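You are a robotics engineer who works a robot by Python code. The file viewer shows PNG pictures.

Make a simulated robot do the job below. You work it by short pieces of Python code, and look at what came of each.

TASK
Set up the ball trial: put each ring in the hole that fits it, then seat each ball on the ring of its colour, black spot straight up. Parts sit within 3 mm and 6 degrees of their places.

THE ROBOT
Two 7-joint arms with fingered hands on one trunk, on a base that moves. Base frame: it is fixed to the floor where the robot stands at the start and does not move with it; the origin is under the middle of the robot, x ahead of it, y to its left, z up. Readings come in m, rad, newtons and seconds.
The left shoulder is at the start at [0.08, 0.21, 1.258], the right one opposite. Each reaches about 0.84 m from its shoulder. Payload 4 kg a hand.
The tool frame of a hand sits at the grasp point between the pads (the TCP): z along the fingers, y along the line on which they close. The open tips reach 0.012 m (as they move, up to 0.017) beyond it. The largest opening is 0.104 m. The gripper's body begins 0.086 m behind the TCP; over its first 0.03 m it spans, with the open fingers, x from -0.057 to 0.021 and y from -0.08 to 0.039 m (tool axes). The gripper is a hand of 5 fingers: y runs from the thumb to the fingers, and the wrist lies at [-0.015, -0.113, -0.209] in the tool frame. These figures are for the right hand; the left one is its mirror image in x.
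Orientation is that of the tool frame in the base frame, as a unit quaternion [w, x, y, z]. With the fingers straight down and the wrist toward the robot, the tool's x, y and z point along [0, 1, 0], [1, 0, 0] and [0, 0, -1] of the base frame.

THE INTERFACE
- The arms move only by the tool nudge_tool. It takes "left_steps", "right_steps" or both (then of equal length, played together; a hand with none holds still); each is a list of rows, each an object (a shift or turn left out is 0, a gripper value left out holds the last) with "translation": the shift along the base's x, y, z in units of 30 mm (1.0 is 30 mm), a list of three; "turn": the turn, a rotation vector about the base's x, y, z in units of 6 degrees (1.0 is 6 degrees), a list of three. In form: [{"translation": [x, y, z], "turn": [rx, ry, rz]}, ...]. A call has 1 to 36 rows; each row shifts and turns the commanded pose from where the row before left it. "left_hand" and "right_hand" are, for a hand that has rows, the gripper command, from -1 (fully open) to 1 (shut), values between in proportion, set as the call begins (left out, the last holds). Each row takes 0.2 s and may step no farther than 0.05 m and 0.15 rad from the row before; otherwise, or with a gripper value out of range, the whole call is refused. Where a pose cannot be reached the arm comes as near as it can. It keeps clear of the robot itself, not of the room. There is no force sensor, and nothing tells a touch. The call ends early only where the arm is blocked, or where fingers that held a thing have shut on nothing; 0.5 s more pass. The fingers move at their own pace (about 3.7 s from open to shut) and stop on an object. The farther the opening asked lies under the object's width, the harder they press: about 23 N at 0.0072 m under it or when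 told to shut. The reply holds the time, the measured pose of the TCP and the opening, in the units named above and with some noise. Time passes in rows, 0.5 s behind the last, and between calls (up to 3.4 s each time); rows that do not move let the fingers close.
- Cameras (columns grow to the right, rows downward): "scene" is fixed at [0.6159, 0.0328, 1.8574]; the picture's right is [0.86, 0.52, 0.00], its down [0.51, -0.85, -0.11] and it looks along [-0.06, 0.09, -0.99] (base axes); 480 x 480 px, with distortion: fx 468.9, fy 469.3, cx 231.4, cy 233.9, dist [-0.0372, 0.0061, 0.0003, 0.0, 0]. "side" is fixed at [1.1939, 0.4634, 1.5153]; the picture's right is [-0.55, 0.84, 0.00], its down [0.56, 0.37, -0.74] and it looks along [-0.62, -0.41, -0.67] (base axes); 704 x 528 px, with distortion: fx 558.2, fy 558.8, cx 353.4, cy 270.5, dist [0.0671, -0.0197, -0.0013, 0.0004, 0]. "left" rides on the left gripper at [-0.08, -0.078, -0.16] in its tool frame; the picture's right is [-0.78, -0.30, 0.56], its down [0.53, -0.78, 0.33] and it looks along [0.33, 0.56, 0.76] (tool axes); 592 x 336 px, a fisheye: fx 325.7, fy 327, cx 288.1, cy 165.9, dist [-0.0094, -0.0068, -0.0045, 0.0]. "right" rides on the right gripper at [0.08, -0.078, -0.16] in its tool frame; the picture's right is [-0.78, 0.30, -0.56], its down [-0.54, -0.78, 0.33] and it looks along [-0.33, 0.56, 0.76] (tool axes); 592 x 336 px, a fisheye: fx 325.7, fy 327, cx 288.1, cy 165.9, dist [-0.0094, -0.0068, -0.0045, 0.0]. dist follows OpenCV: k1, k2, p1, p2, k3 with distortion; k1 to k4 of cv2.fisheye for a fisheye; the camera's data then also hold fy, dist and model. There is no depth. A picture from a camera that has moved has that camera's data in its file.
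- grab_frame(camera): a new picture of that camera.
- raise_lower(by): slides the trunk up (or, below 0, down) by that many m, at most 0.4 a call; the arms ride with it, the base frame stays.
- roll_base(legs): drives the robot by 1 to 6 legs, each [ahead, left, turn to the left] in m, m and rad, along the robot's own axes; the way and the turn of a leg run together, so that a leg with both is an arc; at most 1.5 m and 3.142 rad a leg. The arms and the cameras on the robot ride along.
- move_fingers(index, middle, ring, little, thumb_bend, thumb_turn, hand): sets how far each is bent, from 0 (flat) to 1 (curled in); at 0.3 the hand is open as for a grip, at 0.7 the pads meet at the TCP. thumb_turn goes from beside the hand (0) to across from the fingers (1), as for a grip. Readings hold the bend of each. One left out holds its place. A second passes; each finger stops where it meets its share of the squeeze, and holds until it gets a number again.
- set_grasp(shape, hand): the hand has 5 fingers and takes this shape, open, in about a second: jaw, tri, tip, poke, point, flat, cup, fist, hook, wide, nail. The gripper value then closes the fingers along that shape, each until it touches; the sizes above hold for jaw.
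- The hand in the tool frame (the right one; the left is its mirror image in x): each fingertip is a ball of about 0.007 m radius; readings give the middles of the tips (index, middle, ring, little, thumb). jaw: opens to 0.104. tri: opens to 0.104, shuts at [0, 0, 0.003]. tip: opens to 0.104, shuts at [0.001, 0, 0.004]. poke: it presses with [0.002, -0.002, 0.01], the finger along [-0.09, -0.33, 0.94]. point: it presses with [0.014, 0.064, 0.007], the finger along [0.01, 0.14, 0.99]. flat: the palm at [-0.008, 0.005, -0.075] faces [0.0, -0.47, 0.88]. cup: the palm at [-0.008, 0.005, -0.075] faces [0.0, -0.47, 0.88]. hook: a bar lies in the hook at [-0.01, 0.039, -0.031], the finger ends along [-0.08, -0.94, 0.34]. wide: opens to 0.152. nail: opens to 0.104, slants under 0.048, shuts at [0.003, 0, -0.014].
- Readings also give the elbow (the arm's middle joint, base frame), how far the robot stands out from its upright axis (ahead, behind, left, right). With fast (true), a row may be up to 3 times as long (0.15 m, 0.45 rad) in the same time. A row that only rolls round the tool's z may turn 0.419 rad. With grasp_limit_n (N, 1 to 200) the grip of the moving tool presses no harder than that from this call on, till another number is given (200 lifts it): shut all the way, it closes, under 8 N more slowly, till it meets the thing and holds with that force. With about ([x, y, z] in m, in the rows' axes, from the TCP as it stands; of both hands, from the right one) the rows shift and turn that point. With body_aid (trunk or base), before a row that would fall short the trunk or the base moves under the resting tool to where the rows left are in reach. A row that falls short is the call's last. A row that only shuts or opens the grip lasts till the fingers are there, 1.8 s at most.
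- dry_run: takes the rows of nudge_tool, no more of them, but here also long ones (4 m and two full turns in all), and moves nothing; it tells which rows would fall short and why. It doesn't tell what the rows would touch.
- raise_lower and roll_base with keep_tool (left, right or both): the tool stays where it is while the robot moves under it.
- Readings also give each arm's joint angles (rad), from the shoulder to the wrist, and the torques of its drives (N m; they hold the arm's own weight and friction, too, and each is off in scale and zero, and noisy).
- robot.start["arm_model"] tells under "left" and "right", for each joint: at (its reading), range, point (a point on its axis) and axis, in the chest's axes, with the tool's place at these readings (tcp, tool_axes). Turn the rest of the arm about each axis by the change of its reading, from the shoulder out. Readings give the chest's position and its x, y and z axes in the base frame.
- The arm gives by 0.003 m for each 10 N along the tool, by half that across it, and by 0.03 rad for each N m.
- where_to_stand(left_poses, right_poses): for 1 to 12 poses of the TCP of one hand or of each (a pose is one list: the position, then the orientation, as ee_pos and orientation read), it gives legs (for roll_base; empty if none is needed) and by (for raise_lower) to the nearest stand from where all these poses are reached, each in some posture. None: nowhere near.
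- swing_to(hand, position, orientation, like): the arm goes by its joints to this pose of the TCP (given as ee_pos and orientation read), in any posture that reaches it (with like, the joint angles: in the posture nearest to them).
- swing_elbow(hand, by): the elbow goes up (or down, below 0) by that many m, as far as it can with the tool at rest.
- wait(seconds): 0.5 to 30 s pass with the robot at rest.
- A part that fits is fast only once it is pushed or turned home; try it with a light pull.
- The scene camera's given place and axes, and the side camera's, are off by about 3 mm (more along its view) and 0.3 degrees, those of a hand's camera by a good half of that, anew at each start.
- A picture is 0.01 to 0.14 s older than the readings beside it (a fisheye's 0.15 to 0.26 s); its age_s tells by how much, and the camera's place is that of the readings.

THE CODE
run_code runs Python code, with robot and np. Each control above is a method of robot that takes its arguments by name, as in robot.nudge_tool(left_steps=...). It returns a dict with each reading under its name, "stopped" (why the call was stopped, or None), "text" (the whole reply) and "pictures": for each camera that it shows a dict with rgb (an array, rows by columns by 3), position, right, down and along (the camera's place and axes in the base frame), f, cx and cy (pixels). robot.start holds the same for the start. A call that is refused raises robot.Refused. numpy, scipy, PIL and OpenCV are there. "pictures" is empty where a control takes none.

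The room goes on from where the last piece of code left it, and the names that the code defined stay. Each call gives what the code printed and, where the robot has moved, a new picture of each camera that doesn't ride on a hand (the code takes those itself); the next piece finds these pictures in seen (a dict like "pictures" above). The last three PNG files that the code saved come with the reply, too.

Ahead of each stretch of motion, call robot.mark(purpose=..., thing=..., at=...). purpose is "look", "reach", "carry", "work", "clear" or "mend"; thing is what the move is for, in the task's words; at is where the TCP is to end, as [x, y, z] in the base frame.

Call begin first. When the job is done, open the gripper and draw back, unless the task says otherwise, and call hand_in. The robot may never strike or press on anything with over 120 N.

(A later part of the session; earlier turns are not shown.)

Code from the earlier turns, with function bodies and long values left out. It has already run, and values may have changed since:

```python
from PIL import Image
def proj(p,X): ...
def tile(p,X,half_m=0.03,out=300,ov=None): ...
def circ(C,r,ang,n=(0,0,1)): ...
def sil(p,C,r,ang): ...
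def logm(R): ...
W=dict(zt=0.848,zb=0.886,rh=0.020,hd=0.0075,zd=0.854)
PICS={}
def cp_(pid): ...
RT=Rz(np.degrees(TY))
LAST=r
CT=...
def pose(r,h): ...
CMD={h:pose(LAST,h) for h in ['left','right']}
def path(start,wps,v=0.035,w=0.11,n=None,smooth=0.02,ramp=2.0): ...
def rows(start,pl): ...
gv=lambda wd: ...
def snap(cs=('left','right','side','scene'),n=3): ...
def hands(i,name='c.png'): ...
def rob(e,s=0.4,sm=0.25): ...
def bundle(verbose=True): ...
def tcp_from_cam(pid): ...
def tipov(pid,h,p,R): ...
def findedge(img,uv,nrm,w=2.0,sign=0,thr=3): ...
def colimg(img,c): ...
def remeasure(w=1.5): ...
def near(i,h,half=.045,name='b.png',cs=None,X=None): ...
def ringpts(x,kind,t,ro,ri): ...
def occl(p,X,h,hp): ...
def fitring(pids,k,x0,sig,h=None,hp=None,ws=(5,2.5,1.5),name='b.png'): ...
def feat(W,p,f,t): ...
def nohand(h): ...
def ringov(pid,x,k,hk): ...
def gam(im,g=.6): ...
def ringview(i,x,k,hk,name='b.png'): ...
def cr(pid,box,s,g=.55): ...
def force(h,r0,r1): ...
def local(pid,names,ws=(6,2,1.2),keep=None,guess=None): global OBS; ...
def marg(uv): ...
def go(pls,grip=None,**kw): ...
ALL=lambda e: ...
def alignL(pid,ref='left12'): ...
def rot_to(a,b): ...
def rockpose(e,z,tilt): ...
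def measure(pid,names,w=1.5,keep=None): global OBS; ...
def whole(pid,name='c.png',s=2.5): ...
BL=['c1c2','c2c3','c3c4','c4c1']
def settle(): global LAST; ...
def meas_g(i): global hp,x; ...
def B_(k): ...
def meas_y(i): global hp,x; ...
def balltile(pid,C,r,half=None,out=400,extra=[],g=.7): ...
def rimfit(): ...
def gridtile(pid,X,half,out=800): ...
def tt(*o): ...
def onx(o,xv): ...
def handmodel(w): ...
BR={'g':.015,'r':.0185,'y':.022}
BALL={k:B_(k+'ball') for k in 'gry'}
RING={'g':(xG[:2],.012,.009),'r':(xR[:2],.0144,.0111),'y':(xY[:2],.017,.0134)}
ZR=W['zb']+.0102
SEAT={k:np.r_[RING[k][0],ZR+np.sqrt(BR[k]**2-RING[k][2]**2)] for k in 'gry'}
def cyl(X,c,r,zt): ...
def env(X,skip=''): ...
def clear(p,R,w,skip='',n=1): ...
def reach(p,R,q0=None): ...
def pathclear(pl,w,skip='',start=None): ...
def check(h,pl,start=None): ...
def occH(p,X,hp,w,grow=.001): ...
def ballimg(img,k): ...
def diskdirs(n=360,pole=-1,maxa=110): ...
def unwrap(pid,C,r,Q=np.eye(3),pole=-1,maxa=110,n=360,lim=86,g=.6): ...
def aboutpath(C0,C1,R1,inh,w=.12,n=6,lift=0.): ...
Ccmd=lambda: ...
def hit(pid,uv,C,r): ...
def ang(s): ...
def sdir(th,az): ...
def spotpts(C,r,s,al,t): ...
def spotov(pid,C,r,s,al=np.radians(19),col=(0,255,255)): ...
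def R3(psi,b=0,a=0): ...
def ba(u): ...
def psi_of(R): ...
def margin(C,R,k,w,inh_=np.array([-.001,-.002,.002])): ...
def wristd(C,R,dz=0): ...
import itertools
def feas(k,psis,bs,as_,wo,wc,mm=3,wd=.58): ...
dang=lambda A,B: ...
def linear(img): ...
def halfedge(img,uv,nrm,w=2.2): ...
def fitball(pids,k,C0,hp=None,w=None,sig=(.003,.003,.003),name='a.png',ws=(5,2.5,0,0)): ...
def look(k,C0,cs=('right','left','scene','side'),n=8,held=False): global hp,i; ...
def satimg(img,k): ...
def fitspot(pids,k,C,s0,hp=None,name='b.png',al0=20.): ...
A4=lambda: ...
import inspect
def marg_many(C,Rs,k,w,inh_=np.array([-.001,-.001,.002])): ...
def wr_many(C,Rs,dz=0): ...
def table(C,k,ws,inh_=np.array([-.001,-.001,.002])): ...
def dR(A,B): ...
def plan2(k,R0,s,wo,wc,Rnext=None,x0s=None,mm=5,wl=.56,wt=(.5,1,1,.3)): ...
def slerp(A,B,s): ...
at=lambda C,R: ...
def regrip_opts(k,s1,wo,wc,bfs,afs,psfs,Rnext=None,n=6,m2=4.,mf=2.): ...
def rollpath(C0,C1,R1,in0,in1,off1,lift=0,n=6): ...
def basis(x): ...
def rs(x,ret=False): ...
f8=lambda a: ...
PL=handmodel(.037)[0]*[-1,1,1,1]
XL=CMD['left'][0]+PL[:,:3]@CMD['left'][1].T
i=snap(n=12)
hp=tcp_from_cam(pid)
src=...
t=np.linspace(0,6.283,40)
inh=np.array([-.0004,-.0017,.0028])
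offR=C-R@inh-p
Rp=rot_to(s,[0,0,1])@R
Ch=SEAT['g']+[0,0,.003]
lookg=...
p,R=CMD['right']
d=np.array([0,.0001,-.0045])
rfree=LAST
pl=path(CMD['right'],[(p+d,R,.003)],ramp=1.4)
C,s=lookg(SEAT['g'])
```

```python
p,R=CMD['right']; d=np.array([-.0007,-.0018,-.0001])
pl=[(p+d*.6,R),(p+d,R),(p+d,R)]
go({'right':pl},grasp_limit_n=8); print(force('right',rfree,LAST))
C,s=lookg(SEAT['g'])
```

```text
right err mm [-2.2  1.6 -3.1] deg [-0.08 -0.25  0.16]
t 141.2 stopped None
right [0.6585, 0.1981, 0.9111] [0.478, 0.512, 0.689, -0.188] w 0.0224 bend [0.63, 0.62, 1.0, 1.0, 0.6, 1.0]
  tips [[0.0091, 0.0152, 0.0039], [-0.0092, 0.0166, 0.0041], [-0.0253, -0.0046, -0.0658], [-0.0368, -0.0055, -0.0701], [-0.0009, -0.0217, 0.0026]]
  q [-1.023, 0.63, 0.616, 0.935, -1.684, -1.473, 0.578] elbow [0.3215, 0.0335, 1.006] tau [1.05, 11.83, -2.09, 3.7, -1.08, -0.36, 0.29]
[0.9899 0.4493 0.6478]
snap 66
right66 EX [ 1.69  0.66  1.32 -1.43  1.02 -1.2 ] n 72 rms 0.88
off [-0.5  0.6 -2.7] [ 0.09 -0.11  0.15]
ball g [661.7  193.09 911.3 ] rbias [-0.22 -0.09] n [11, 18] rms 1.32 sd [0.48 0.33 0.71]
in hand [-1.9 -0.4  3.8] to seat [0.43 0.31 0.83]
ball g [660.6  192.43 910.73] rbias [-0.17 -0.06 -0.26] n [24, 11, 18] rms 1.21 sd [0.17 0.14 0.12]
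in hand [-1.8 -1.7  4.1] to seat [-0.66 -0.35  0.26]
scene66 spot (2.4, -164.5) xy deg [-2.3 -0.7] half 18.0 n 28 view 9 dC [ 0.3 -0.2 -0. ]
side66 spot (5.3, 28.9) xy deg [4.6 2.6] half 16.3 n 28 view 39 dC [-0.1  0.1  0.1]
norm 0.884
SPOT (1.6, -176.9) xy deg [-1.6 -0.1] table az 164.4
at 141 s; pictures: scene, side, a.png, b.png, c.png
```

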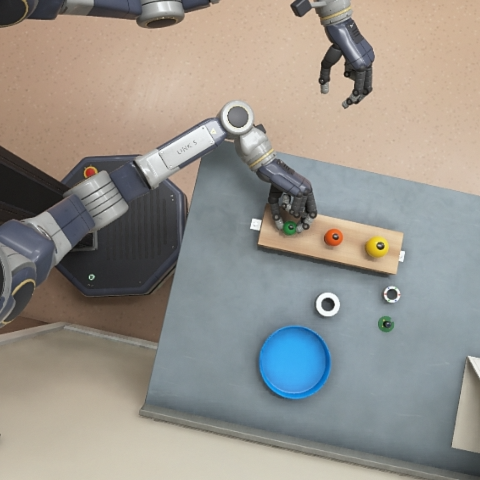

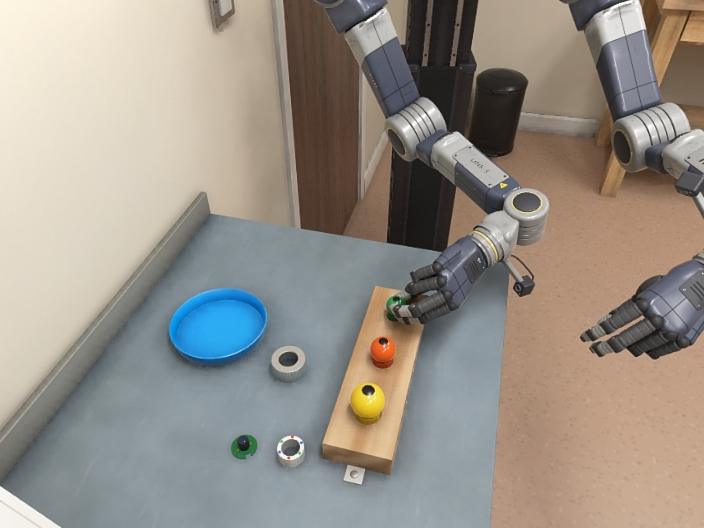

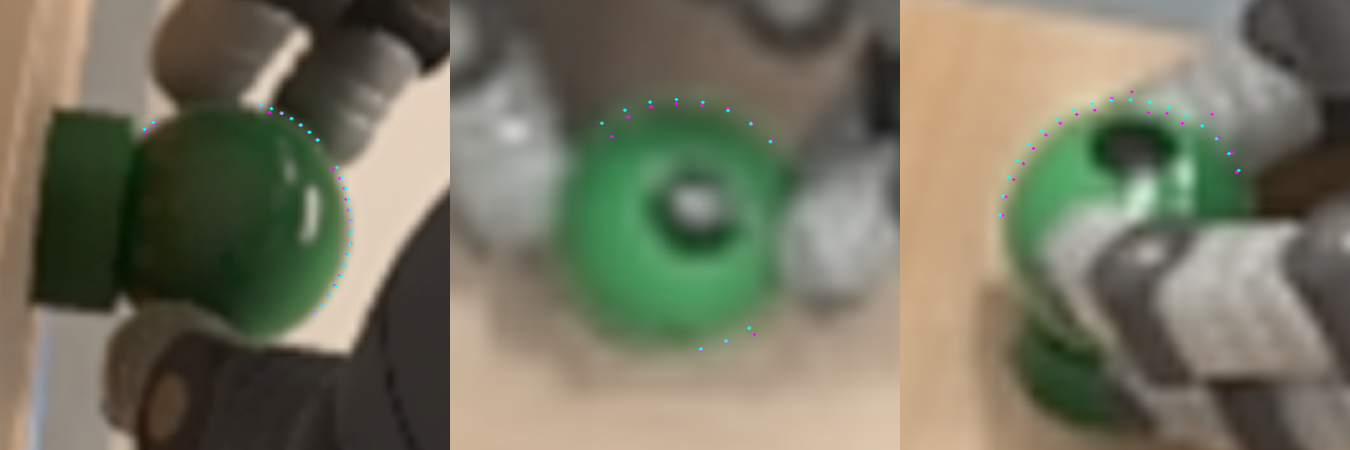

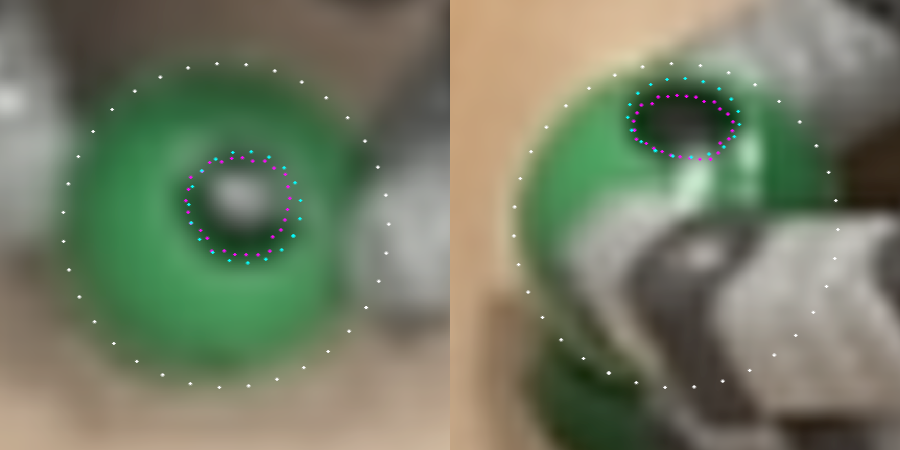

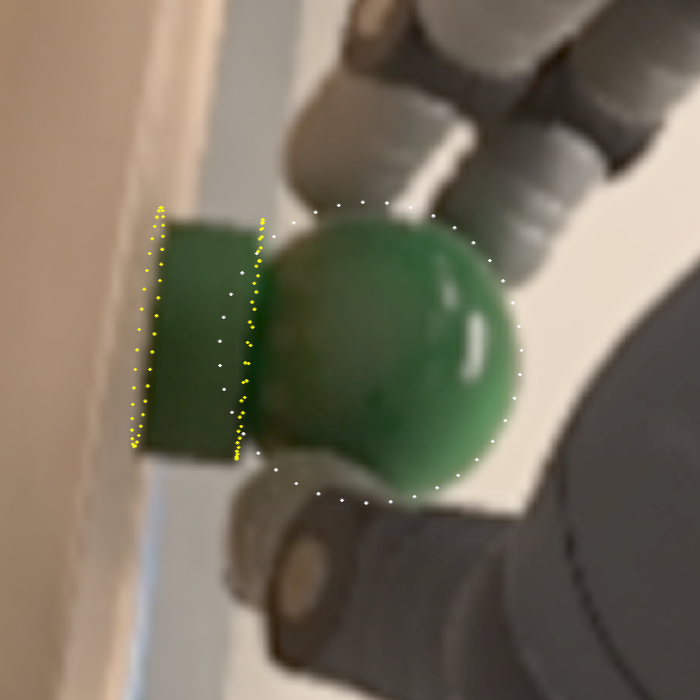

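```python
robot.mark(purpose='clear',thing='green ball',at=[float(v) for v in CMD['right'][0]])
go({'right':[CMD['right']]},{'right':gv(.046)},grasp_limit_n=8)
C,s=lookg(SEAT['g'],n=20)
```

```text
right err mm [-2.3  1.4 -3.3] deg [-0.08 -0.25  0.16]
t 142.9 stopped None
right [0.6584, 0.1979, 0.9109] [0.478, 0.512, 0.689, -0.188] w 0.0457 bend [0.52, 0.52, 0.96, 0.97, 0.53, 1.0]
  tips [[0.0089, 0.0297, 0.0042], [-0.0081, 0.0317, 0.0038], [-0.0256, -0.0064, -0.0574], [-0.0376, -0.0085, -0.0619], [0.0003, -0.0312, 0.0037]]
  q [-1.023, 0.63, 0.616, 0.935, -1.684, -1.473, 0.579] elbow [0.3215, 0.0335, 1.006] tau [1.57, 12.72, -2.4, 4.14, -1.26, -0.24, 0.3]
snap 67
right67 EX [ 1.19  1.49  0.36 -1.15 -0.13 -0.17] n 71 rms 0.9
off [-1.9  0.2 -3.1] [-0.03 -0.13  0.13]
ball g [661.71 193.28 910.79] rbias [-0.43  0.01] n [21, 21] rms 0.87 sd [0.23 0.2  0.48]
in hand [-1.6  1.1  4.1] to seat [0.45 0.5  0.32]
ball g [659.95 191.6  910.58] rbias [ 0.    0.03 -0.58] n [54, 28, 22] rms 1.35 sd [0.12 0.12 0.05]
in hand [-2.2 -1.2  4.6] to seat [-1.32 -1.18  0.11]
scene67 spot (1.0, -153.5) xy deg [-0.9 -0.5] half 18.5 n 28 view 9 dC [0.4 0.  0. ]
side67 spot (5.9, 28.4) xy deg [5.2 2.8] half 16.8 n 28 view 39 dC [ 0.   0.2 -0.1]
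norm 0.892
SPOT (0.4, 127.8) xy deg [-0.3  0.3] table az 109.1
at 143 s; pictures: scene, side, a.png, b.png, c.png
```

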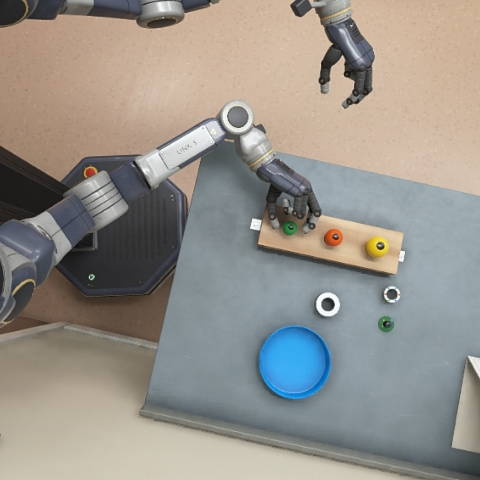

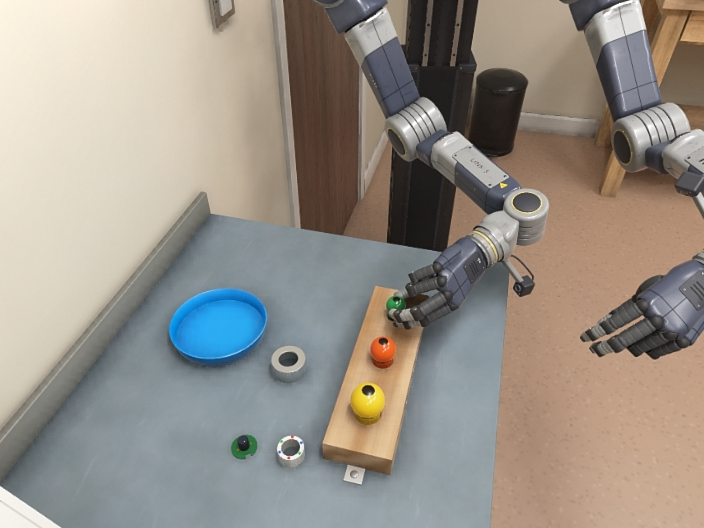

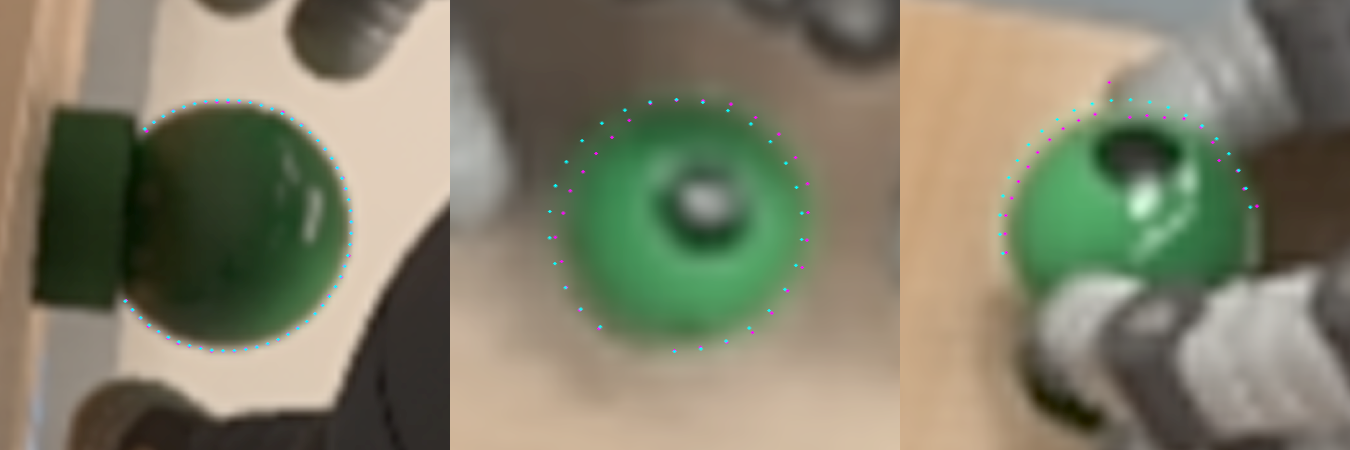

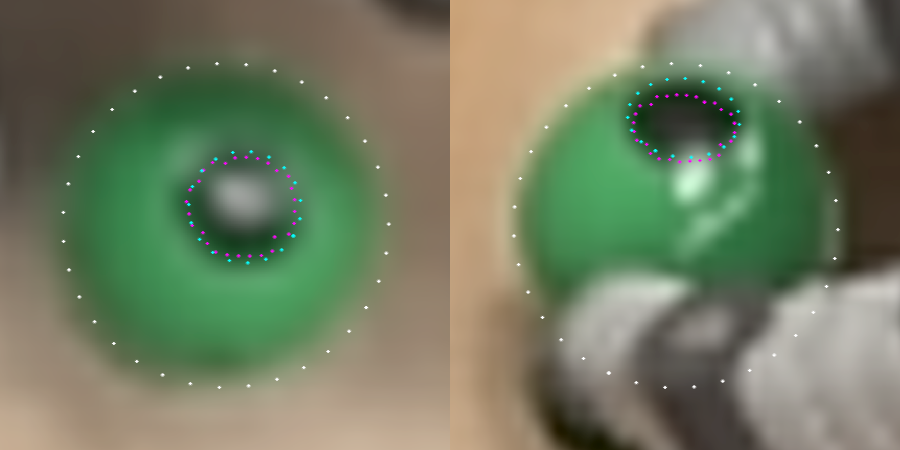

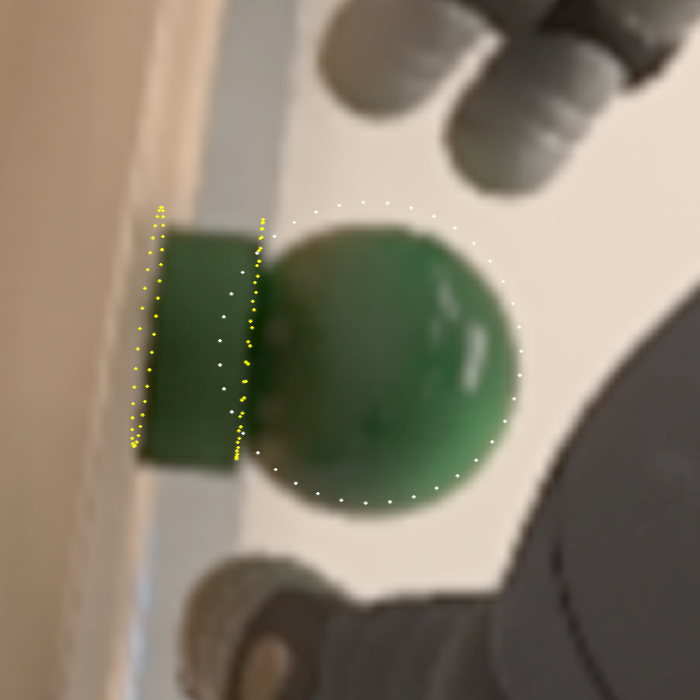

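```python
BALL['g']=np.array([.6616,.1931,.9106])
s=fitspot(['scene%d'%i,'side%d'%i],'g',BALL['g'],np.array([0.001,.002,1]),hp)
p,R=CMD['right']; offR=np.array([-.0003,0,-.003]); print('ball in tool',((BALL['g']-p-offR)@R*1000).round(1))
t=np.linspace(0,6.283,24,endpoint=False)
for (da,db,dz),g in itertools.product([(-.04,.03,.09),(-.06,.03,.10),(-.07,.05,.10),(-.08,.02,.12)],[(0,-30,-10),(0,-20,-5),(0,-10,0)]):
    Re=R3(*g); pe=BALL['g']+RT@np.array([da,db,dz]); u,s_,vt=np.linalg.svd(CT['right'][1]); cam=dict(cp_('right%d'%i)); cam['position']=pe+Re@CT['right'][0]; cam['right'],cam['down'],cam['along']=(u@vt)@Re.T
    print((da,db,dz),g,[proj(cam,BALL[k])[0].round().tolist() for k in 'gry'],'occ',[[int(occH(q,sil(q,BALL[k],BR[k],t),(pe,Re),.104,.002).sum()) for k in 'gry'] for q in (cam,cp_('scene67'),cp_('side67'),cp_('left62'))],round(wristd(pe,Re),3))
```

```text
scene67 spot (2.1, -141.7) xy deg [-1.6 -1.3] half 18.5 n 28 view 8 dC [ 0.2 -0.1 -0. ]
side67 spot (5.1, 28.7) xy deg [4.5 2.4] half 16.9 n 28 view 40 dC [-0.1  0.1  0. ]
norm 0.89
SPOT (1.2, -165.1) xy deg [-1.2 -0.3] table az 176.2
ball in tool [-1.3 -0.5  3.4]
(-0.04, 0.03, 0.09) (0, -30, -10) [[208.0, 210.0], [235.0, 135.0], [256.0, 83.0]] occ [[0, 0, 0], [0, 0, 0], [0, 0, 0], [0, 0, 0]] 0.409
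(-0.04, 0.03, 0.09) (0, -20, -5) [[229.0, 213.0], [259.0, 139.0], [282.0, 86.0]] occ [[0, 0, 0], [0, 0, 0], [0, 0, 0], [0, 0, 0]] 0.385
(-0.04, 0.03, 0.09) (0, -10, 0) [[251.0, 214.0], [283.0, 139.0], [307.0, 85.0]] occ [[0, 8, 0], [6, 0, 0], [0, 0, 0], [0, 0, 0]] 0.368
(-0.06, 0.03, 0.1) (0, -30, -10) [[206.0, 193.0], [232.0, 124.0], [253.0, 76.0]] occ [[0, 0, 0], [0, 0, 0], [0, 0, 0], [0, 0, 0]] 0.396
(-0.06, 0.03, 0.1) (0, -20, -5) [[229.0, 196.0], [258.0, 128.0], [280.0, 80.0]] occ [[0, 0, 0], [0, 0, 0], [0, 0, 0], [0, 0, 0]] 0.372
(-0.06, 0.03, 0.1) (0, -10, 0) [[252.0, 197.0], [282.0, 129.0], [306.0, 79.0]] occ [[0, 8, 0], [0, 0, 0], [0, 0, 0], [0, 0, 0]] 0.353
(-0.07, 0.05, 0.1) (0, -30, -10) [[220.0, 196.0], [243.0, 131.0], [261.0, 84.0]] occ [[0, 0, 0], [0, 0, 0], [0, 0, 0], [0, 0, 0]] 0.408
(-0.07, 0.05, 0.1) (0, -20, -5) [[245.0, 199.0], [270.0, 134.0], [290.0, 87.0]] occ [[0, 3, 0], [0, 0, 0], [0, 0, 0], [0, 0, 0]] 0.382
(-0.07, 0.05, 0.1) (0, -10, 0) [[270.0, 200.0], [297.0, 134.0], [317.0, 85.0]] occ [[6, 15, 0], [0, 0, 0], [0, 0, 0], [0, 0, 0]] 0.361
(-0.08, 0.02, 0.12) (0, -30, -10) [[190.0, 172.0], [218.0, 110.0], [240.0, 66.0]] occ [[0, 0, 0], [0, 0, 0], [0, 0, 0], [0, 0, 0]] 0.374
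(-0.08, 0.02, 0.12) (0, -20, -5) [[215.0, 176.0], [245.0, 115.0], [268.0, 71.0]] occ [[0, 0, 0], [0, 0, 0], [0, 0, 0], [0, 0, 0]] 0.349
(-0.08, 0.02, 0.12) (0, -10, 0) [[240.0, 179.0], [270.0, 117.0], [294.0, 71.0]] occ [[0, 0, 0], [0, 0, 0], [0, 0, 0], [0, 0, 0]] 0.33
at 143 s; pictures: b.png
```

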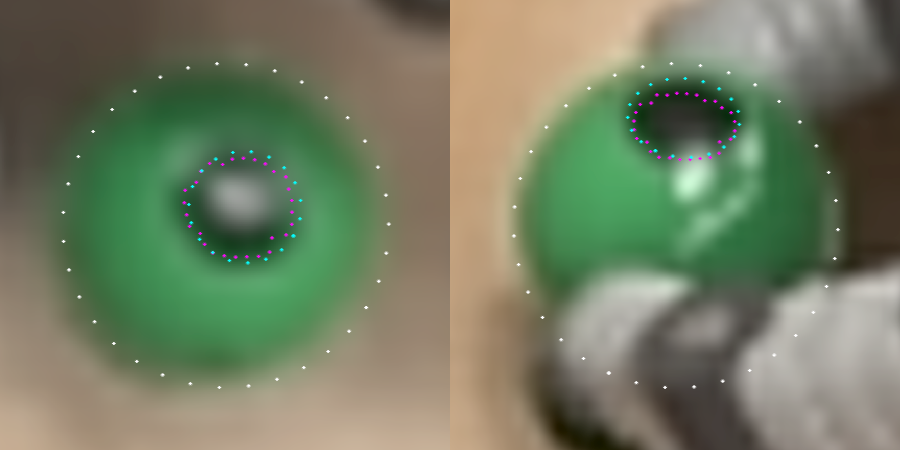

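```python
Re=R3(0,-25,-6); pe=BALL['g']+RT@np.array([-.06,.035,.115]); p,R=CMD['right']
p1=p+R@np.array([0,0,-.006])+[0,0,.006]; p2=p+R@np.array([0,0,-.02])+[0,0,.028]
pl=path(CMD['right'],[(p1,R,.009),(p2,R,.018),(pe,Re,.025)],w=.1)
cl=[min(clear(q[0]+offR,q[1],min(.104,.046+.0057*(j+1+lag))) for lag in (-1,3)) for j,q in enumerate(pl)]; print(cl, clear(p+offR,R,.06))
P,N=handmodel(.104); print('to left hand',[int((np.linalg.norm((q[0]+P[:,:3]@q[1].T)[:,None]-XL[None],axis=2)-P[:,3:]-PL[:,3]).min()*1000) for q in pl])
if check('right',pl) and min(cl)[0]>4:
    robot.mark(purpose='clear',thing='green ball',at=[float(v) for v in pe])
    go({'right':pl+[pl[-1]]},{'right':-1})
    i=snap(n=20); alignL('left%d'%i); local('right%d'%i,BL+['G','Q']); hp=tcp_from_cam('right%d'%i); ims=[]
    for k in 'gry':
        C=fitball(A4(),k,BALL[k],hp,name=None); print('  to seat',((C-SEAT[k])*1000).round(1)); fitspot(A4(),k,C,np.array([.001,.002,1]),hp); ims.append(np.array(Image.open('b.png')))
    Image.fromarray(np.vstack(ims)).save('b.png'); hands(i)
```

```text
[(6.0, 'thumb', 'board'), (10.6, 'thumb', 'ballg'), (18.3, 'thumb', 'ballg'), (32.4, 'thumb', 'ballg'), (42.5, 'index', 'ballg'), (51.4, 'index', 'ballg'), (61.4, 'index', 'ballg'), (72.3, 'index', 'ballg'), (83.6, 'index', 'ballg'), (92.6, 'index', 'ballg'), (95.8, 'index', 'ballg')] (5.0, 'thumb', 'board')
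to left hand [116, 112, 106, 102, 98, 103, 105, 96, 95, 99, 102]
right 11 rows; ik worst 0.0001 q [-1.23  0.77  0.75  1.62 -1.29 -1.59  0.2 ] elbow min b,z -0.071 1.009
every row is in reach
right err mm [ 0.9  1.  -2.6] deg [ 0.01 -0.34  0.39]
t 145.6 stopped None
right [0.5944, 0.208, 1.023] [0.208, 0.575, 0.787, -0.082] w 0.0981 bend [0.3, 0.3, 0.95, 0.96, 0.34, 0.98]
  tips [[0.0093, 0.0579, 0.0032], [-0.0083, 0.059, 0.0051], [-0.0248, -0.0067, -0.0558], [-0.0365, -0.0079, -0.0609], [-0.0003, -0.0592, 0.002]]
  q [-1.241, 0.745, 0.742, 1.635, -1.283, -1.593, 0.208] elbow [0.2803, 0.0528, 1.0265] tau [1.4, 10.76, -3.37, 2.57, -0.82, 0.43, 0.25]
snap 68
left68 align [ 0.03 -0.21 -0.12 -0.19  0.03  0.06] 80 0.32
right68 EX [-1.18 -0.48  1.45 -0.53 -1.69 -0.55] n 147 rms 0.73
ball g [660.78 192.85 909.89] rbias [-0.14 -0.15 -0.   -0.03] n [41, 33, 23, 24] rms 0.6 sd [0.08 0.08 0.13]
  to seat [-0.5  0.1 -0.6]
right68 spot (2.5, 93.2) xy deg [-0.1  2.4] half 17.7 n 26 view 46 dC [ 0.1  0.  -0. ]
left68 spot (2.9, 10.3) xy deg [2.9 0.5] half 16.8 n 17 view 59 dC [-0. -0. -0.]
scene68 spot (2.3, 25.8) xy deg [2.1 1. ] half 19.1 n 28 view 12 dC [-0. -0. -0.]
side68 spot (5.7, 31.4) xy deg [4.8 2.9] half 17.0 n 28 view 39 dC [ 0.  -0.1  0. ]
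norm 0.964
SPOT (2.7, 27.6) xy deg [2.4 1.3] table az 8.9
ball r [747.23 221.73 912.55] rbias [-0.29 -0.18 -0.02 -0.18] n [44, 37, 26, 33] rms 0.69 sd [0.09 0.06 0.12]
  to seat [-0.1  0.3 -0.3]
right68 spot (2.8, 174.8) xy deg [-2.8  0.3] half 17.1 n 28 view 52 dC [-0.  -0.1 -0.1]
left68 spot (1.4, -164.6) xy deg [-1.3 -0.4] half 17.4 n 17 view 60 dC [0.1 0.1 0. ]
scene68 spot (1.1, 172.3) xy deg [-1.1  0.1] half 19.9 n 28 view 13 dC [-0.   0.1  0. ]
side68 spot (1.8, 42.5) xy deg [1.3 1.2] half 19.0 n 26 view 38 dC [-0.1  0.   0. ]
norm 0.973
SPOT (0.6, -164.9) xy deg [-0.6 -0.2] table az 176.4
ball y [831.83 249.76 915.99] rbias [0.05 0.07 0.2  0.13] n [47, 43, 30, 43] rms 0.82 sd [0.08 0.05 0.11]
  to seat [ 1.  -0.8  0.1]
right68 spot (4.1, 156.3) xy deg [-3.8  1.6] half 16.8 n 20 view 57 dC [-0.  -0.2  0. ]
left68 spot (0.2, -108.9) xy deg [-0.1 -0.2] half 18.7 n 16 view 64 dC [ 0.   0.1 -0. ]
scene68 spot (0.9, 150.5) xy deg [-0.8  0.5] half 20.6 n 28 view 18 dC [0.1 0.2 0.1]
side68 spot (2.1, 102.9) xy deg [-0.5  2.1] half 20.7 n 27 view 34 dC [-0.1  0.   0. ]
norm 0.983
SPOT (1.6, 130.4) xy deg [-1.   1.2] table az 111.7
at 146 s; pictures: scene, side, b.png, c.png
```

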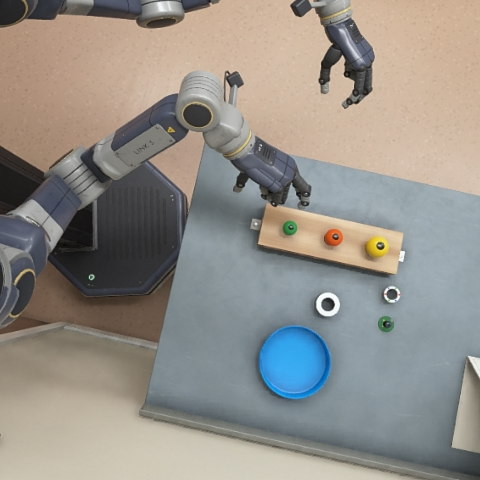

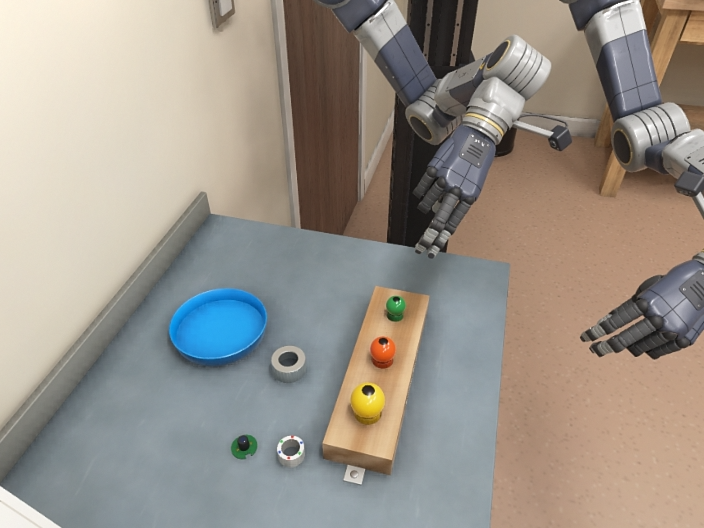

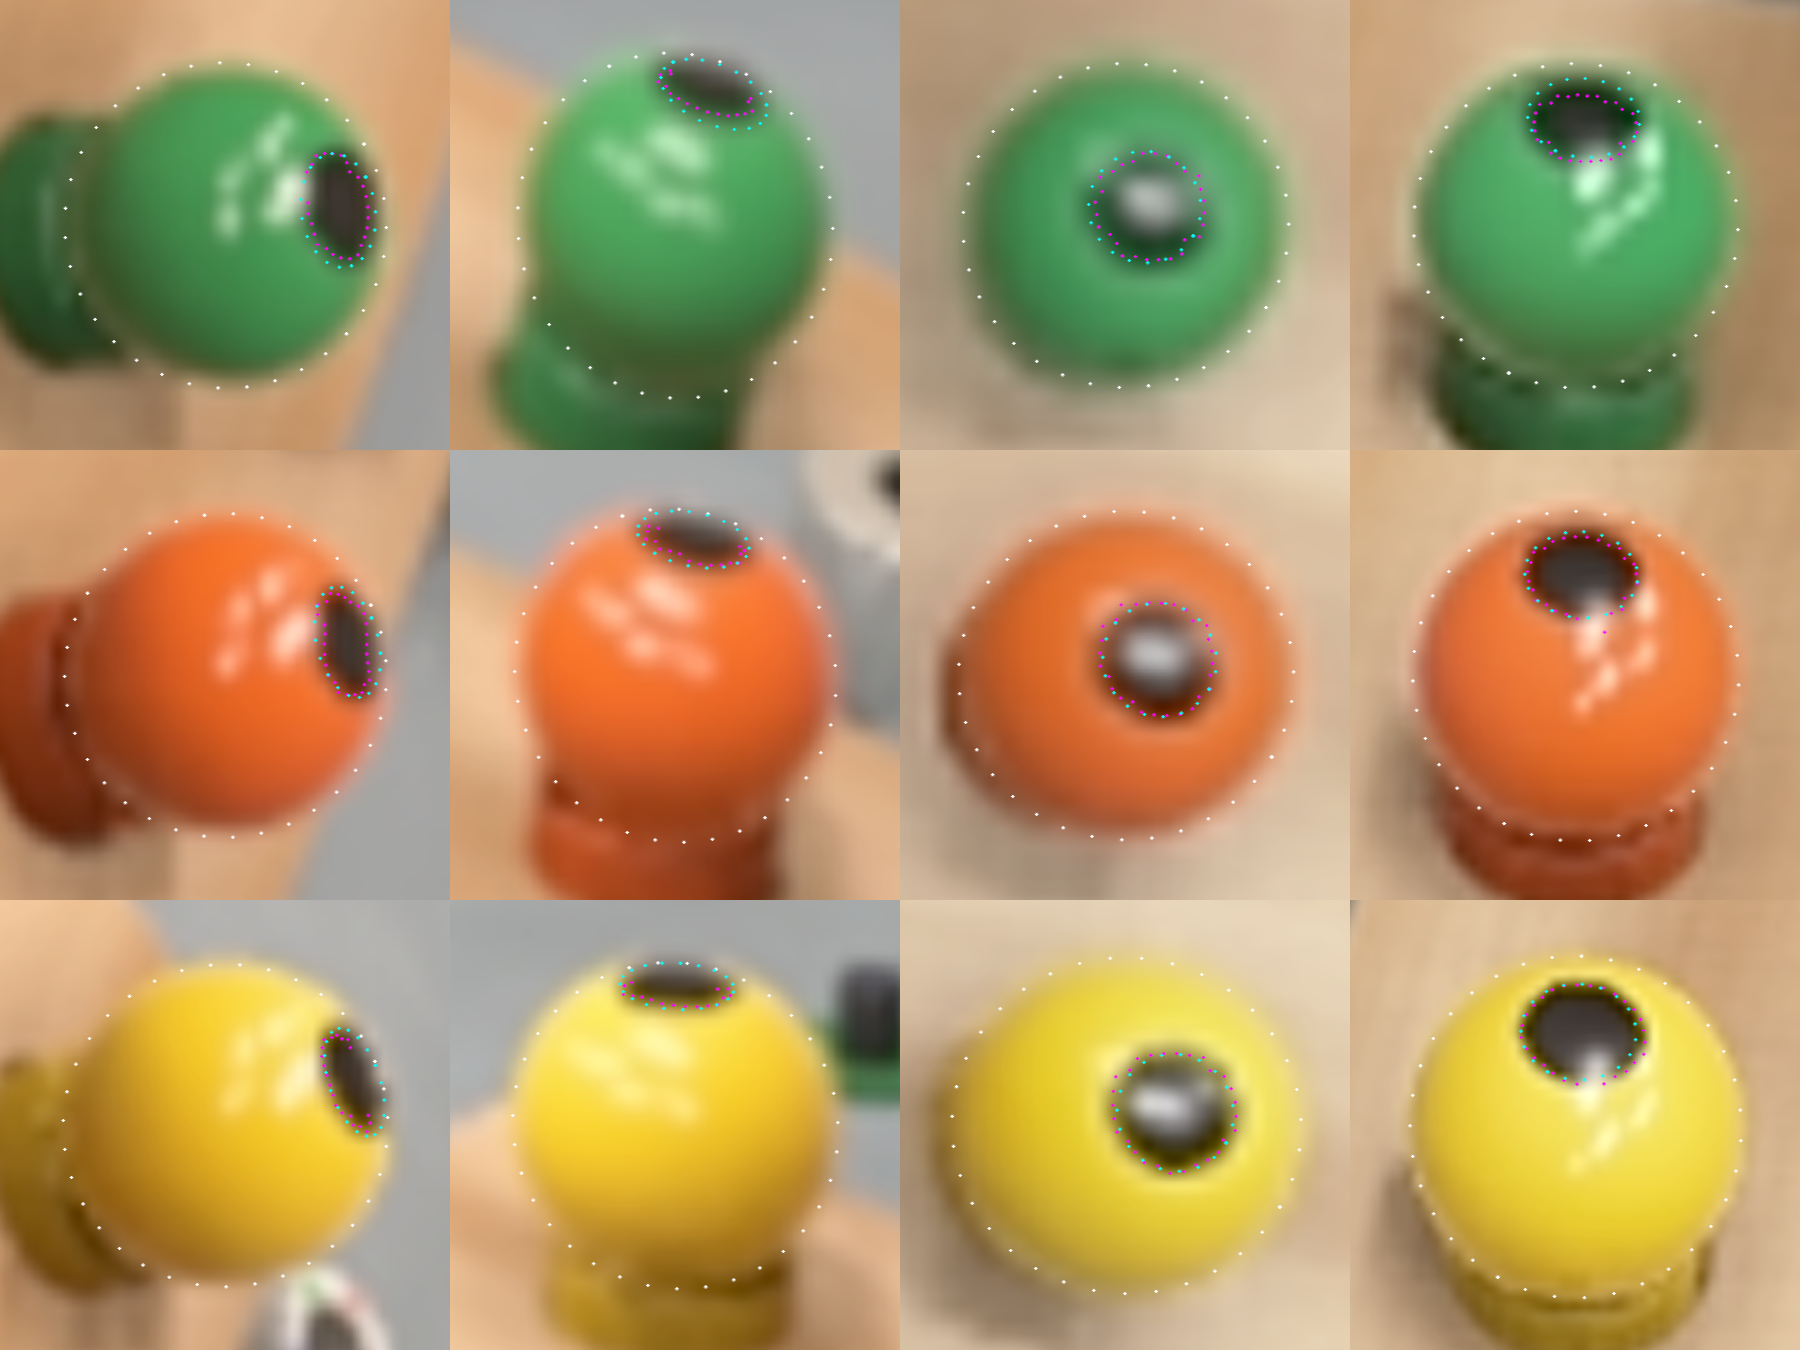

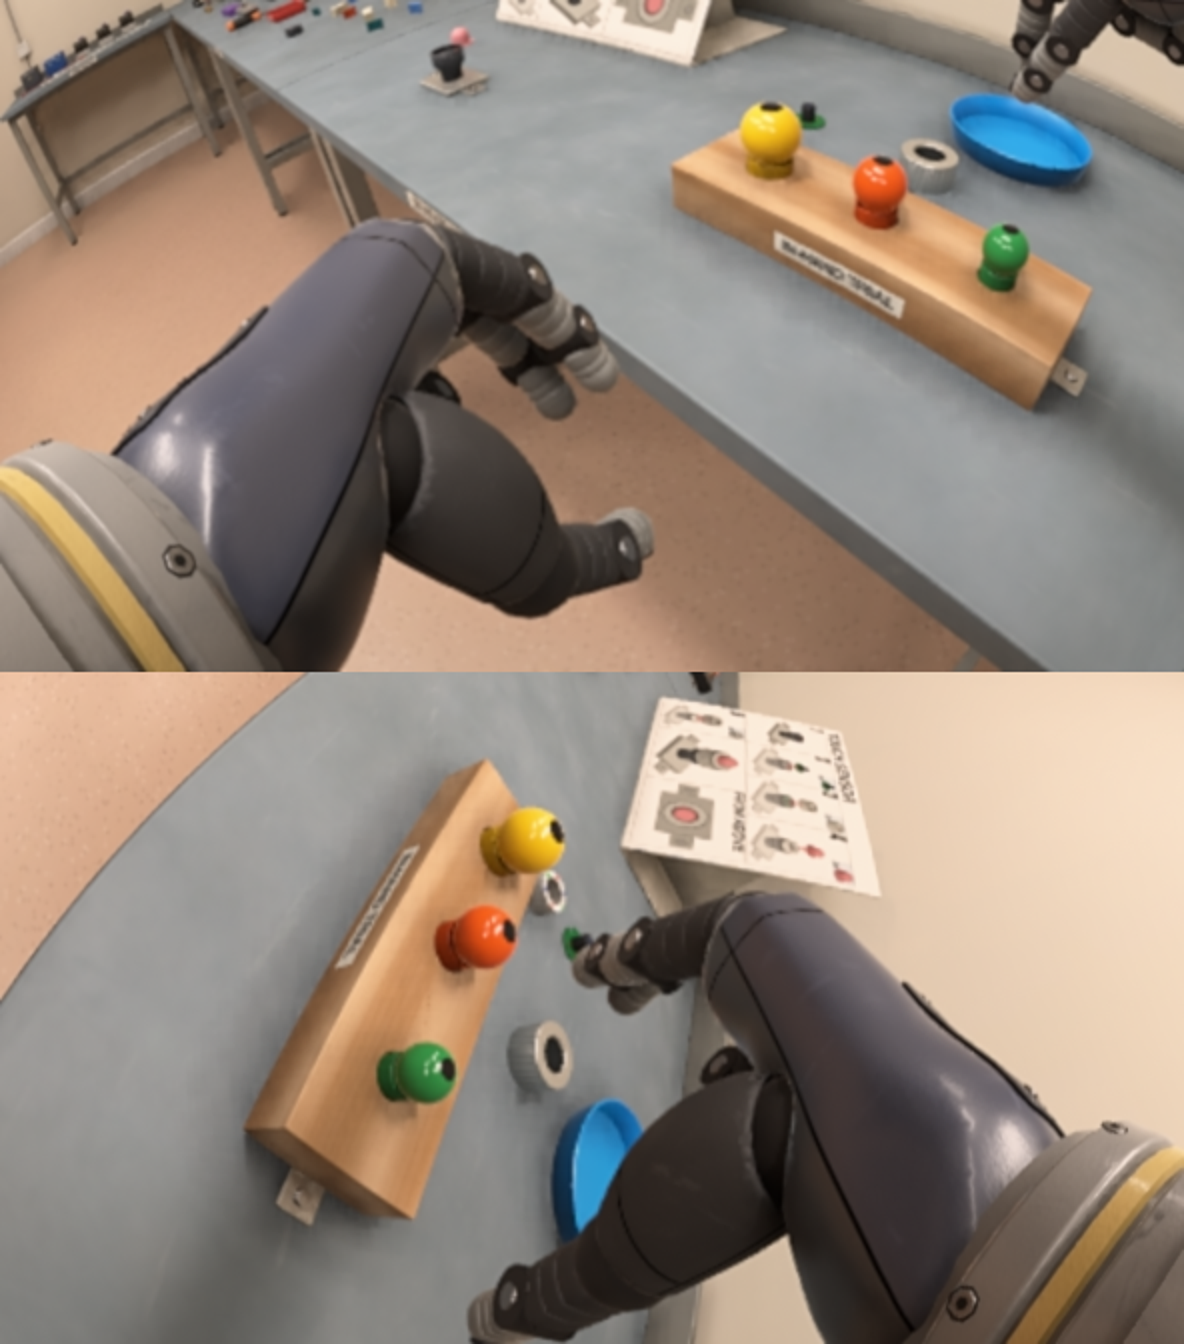

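```python
S=robot.start['pictures']
Image.fromarray(np.hstack([S['scene']['rgb'],PICS['scene%d'%i]['rgb']])).resize((1728,864),Image.BICUBIC).save('a.png')
Image.fromarray(np.hstack([S['side']['rgb'],PICS['side%d'%i]['rgb']])).resize((1830,686),Image.BICUBIC).save('b.png')
```

```text
at 146 s; pictures: a.png, b.png
```

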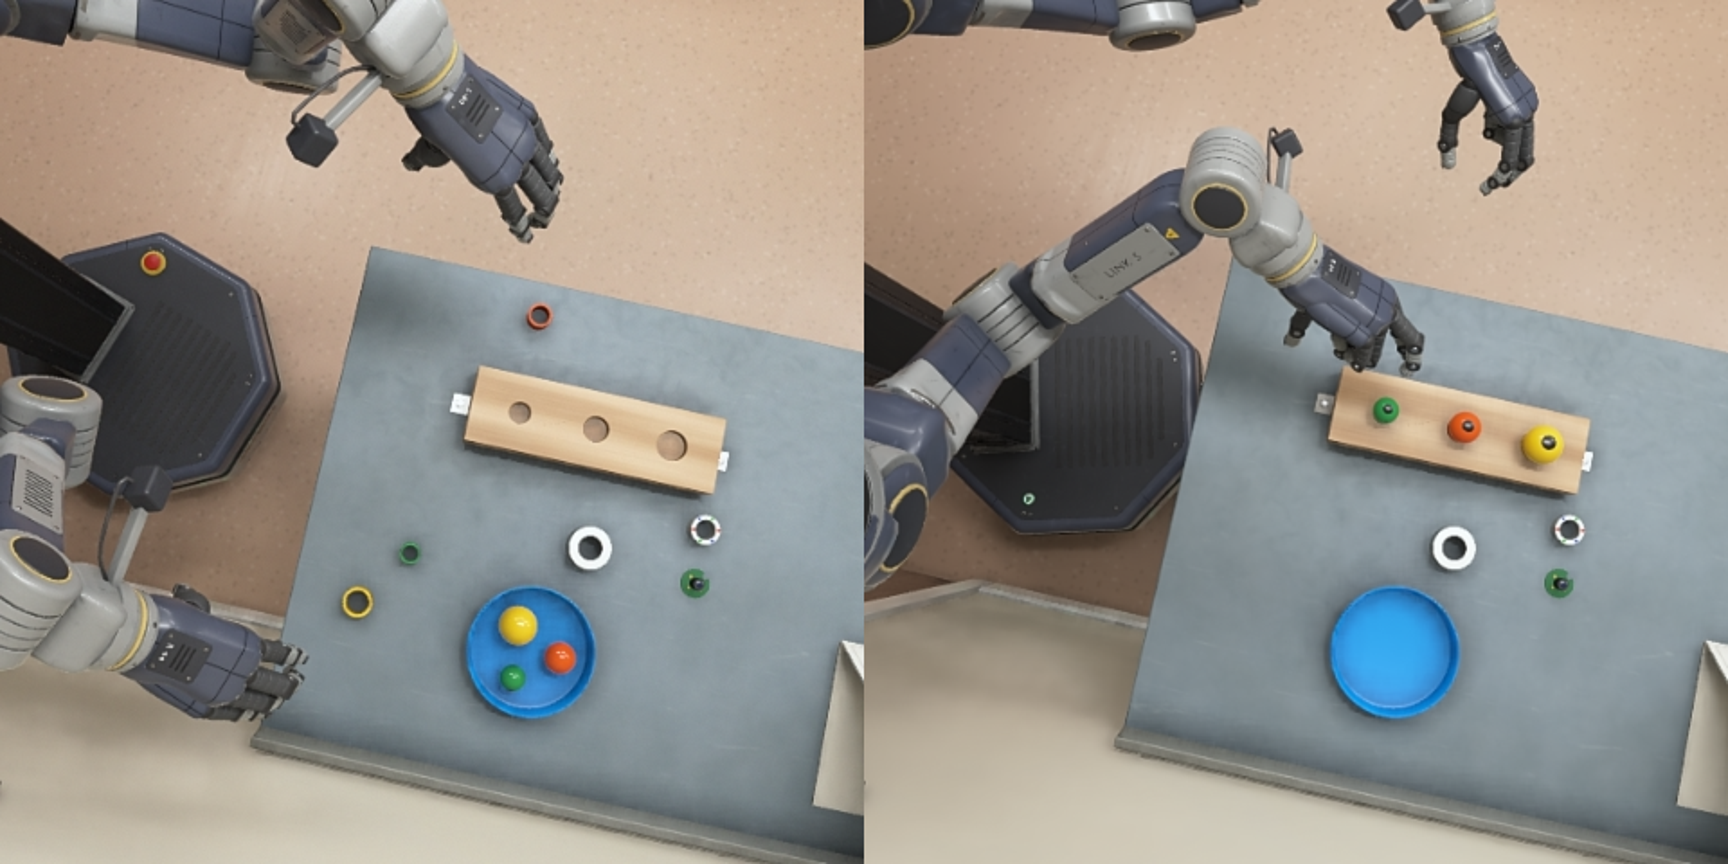

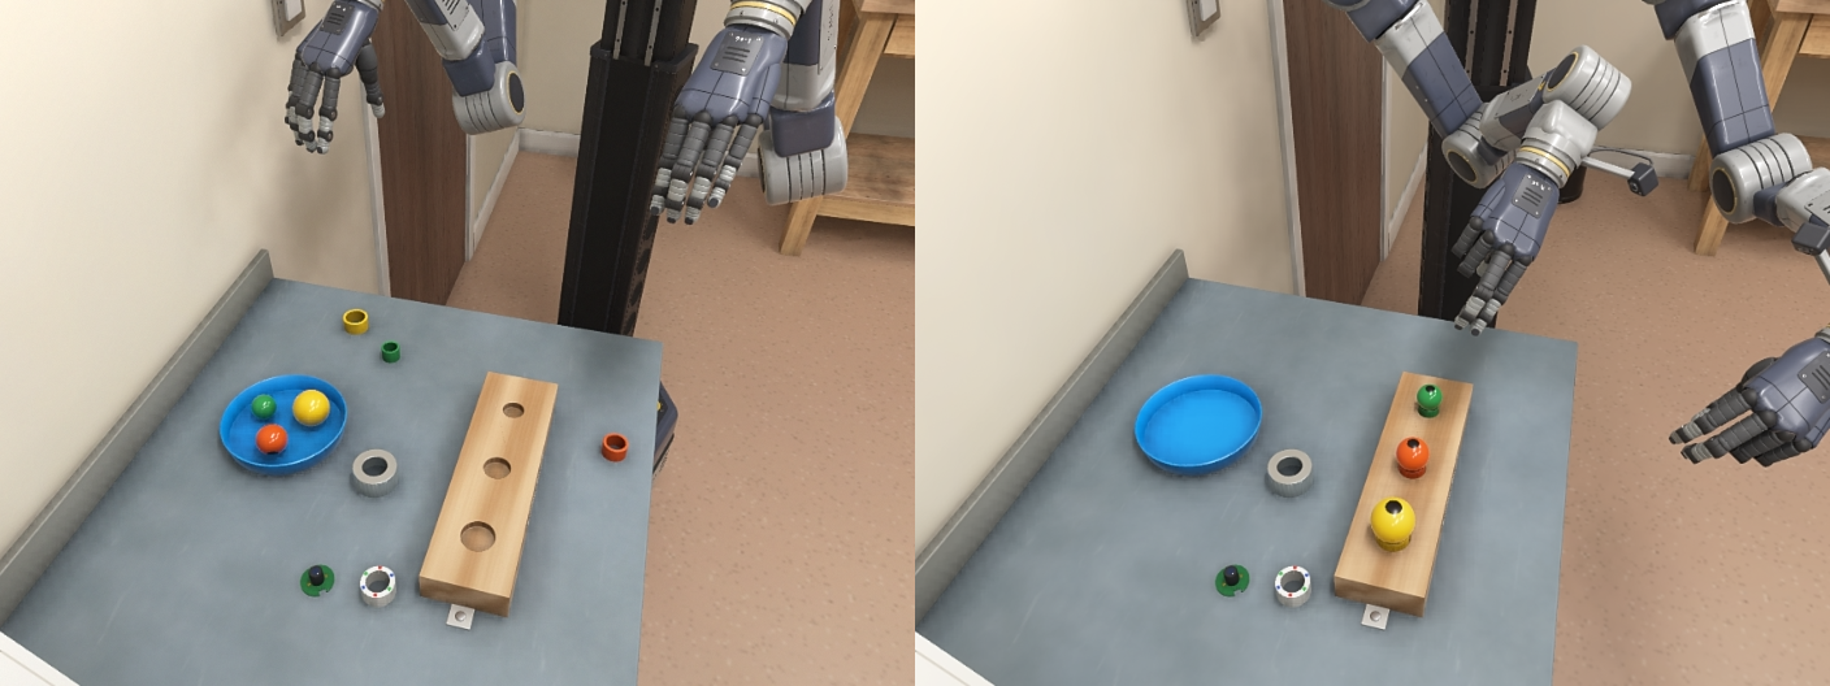

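Request:
hand_in()

```text
Handed in.
```

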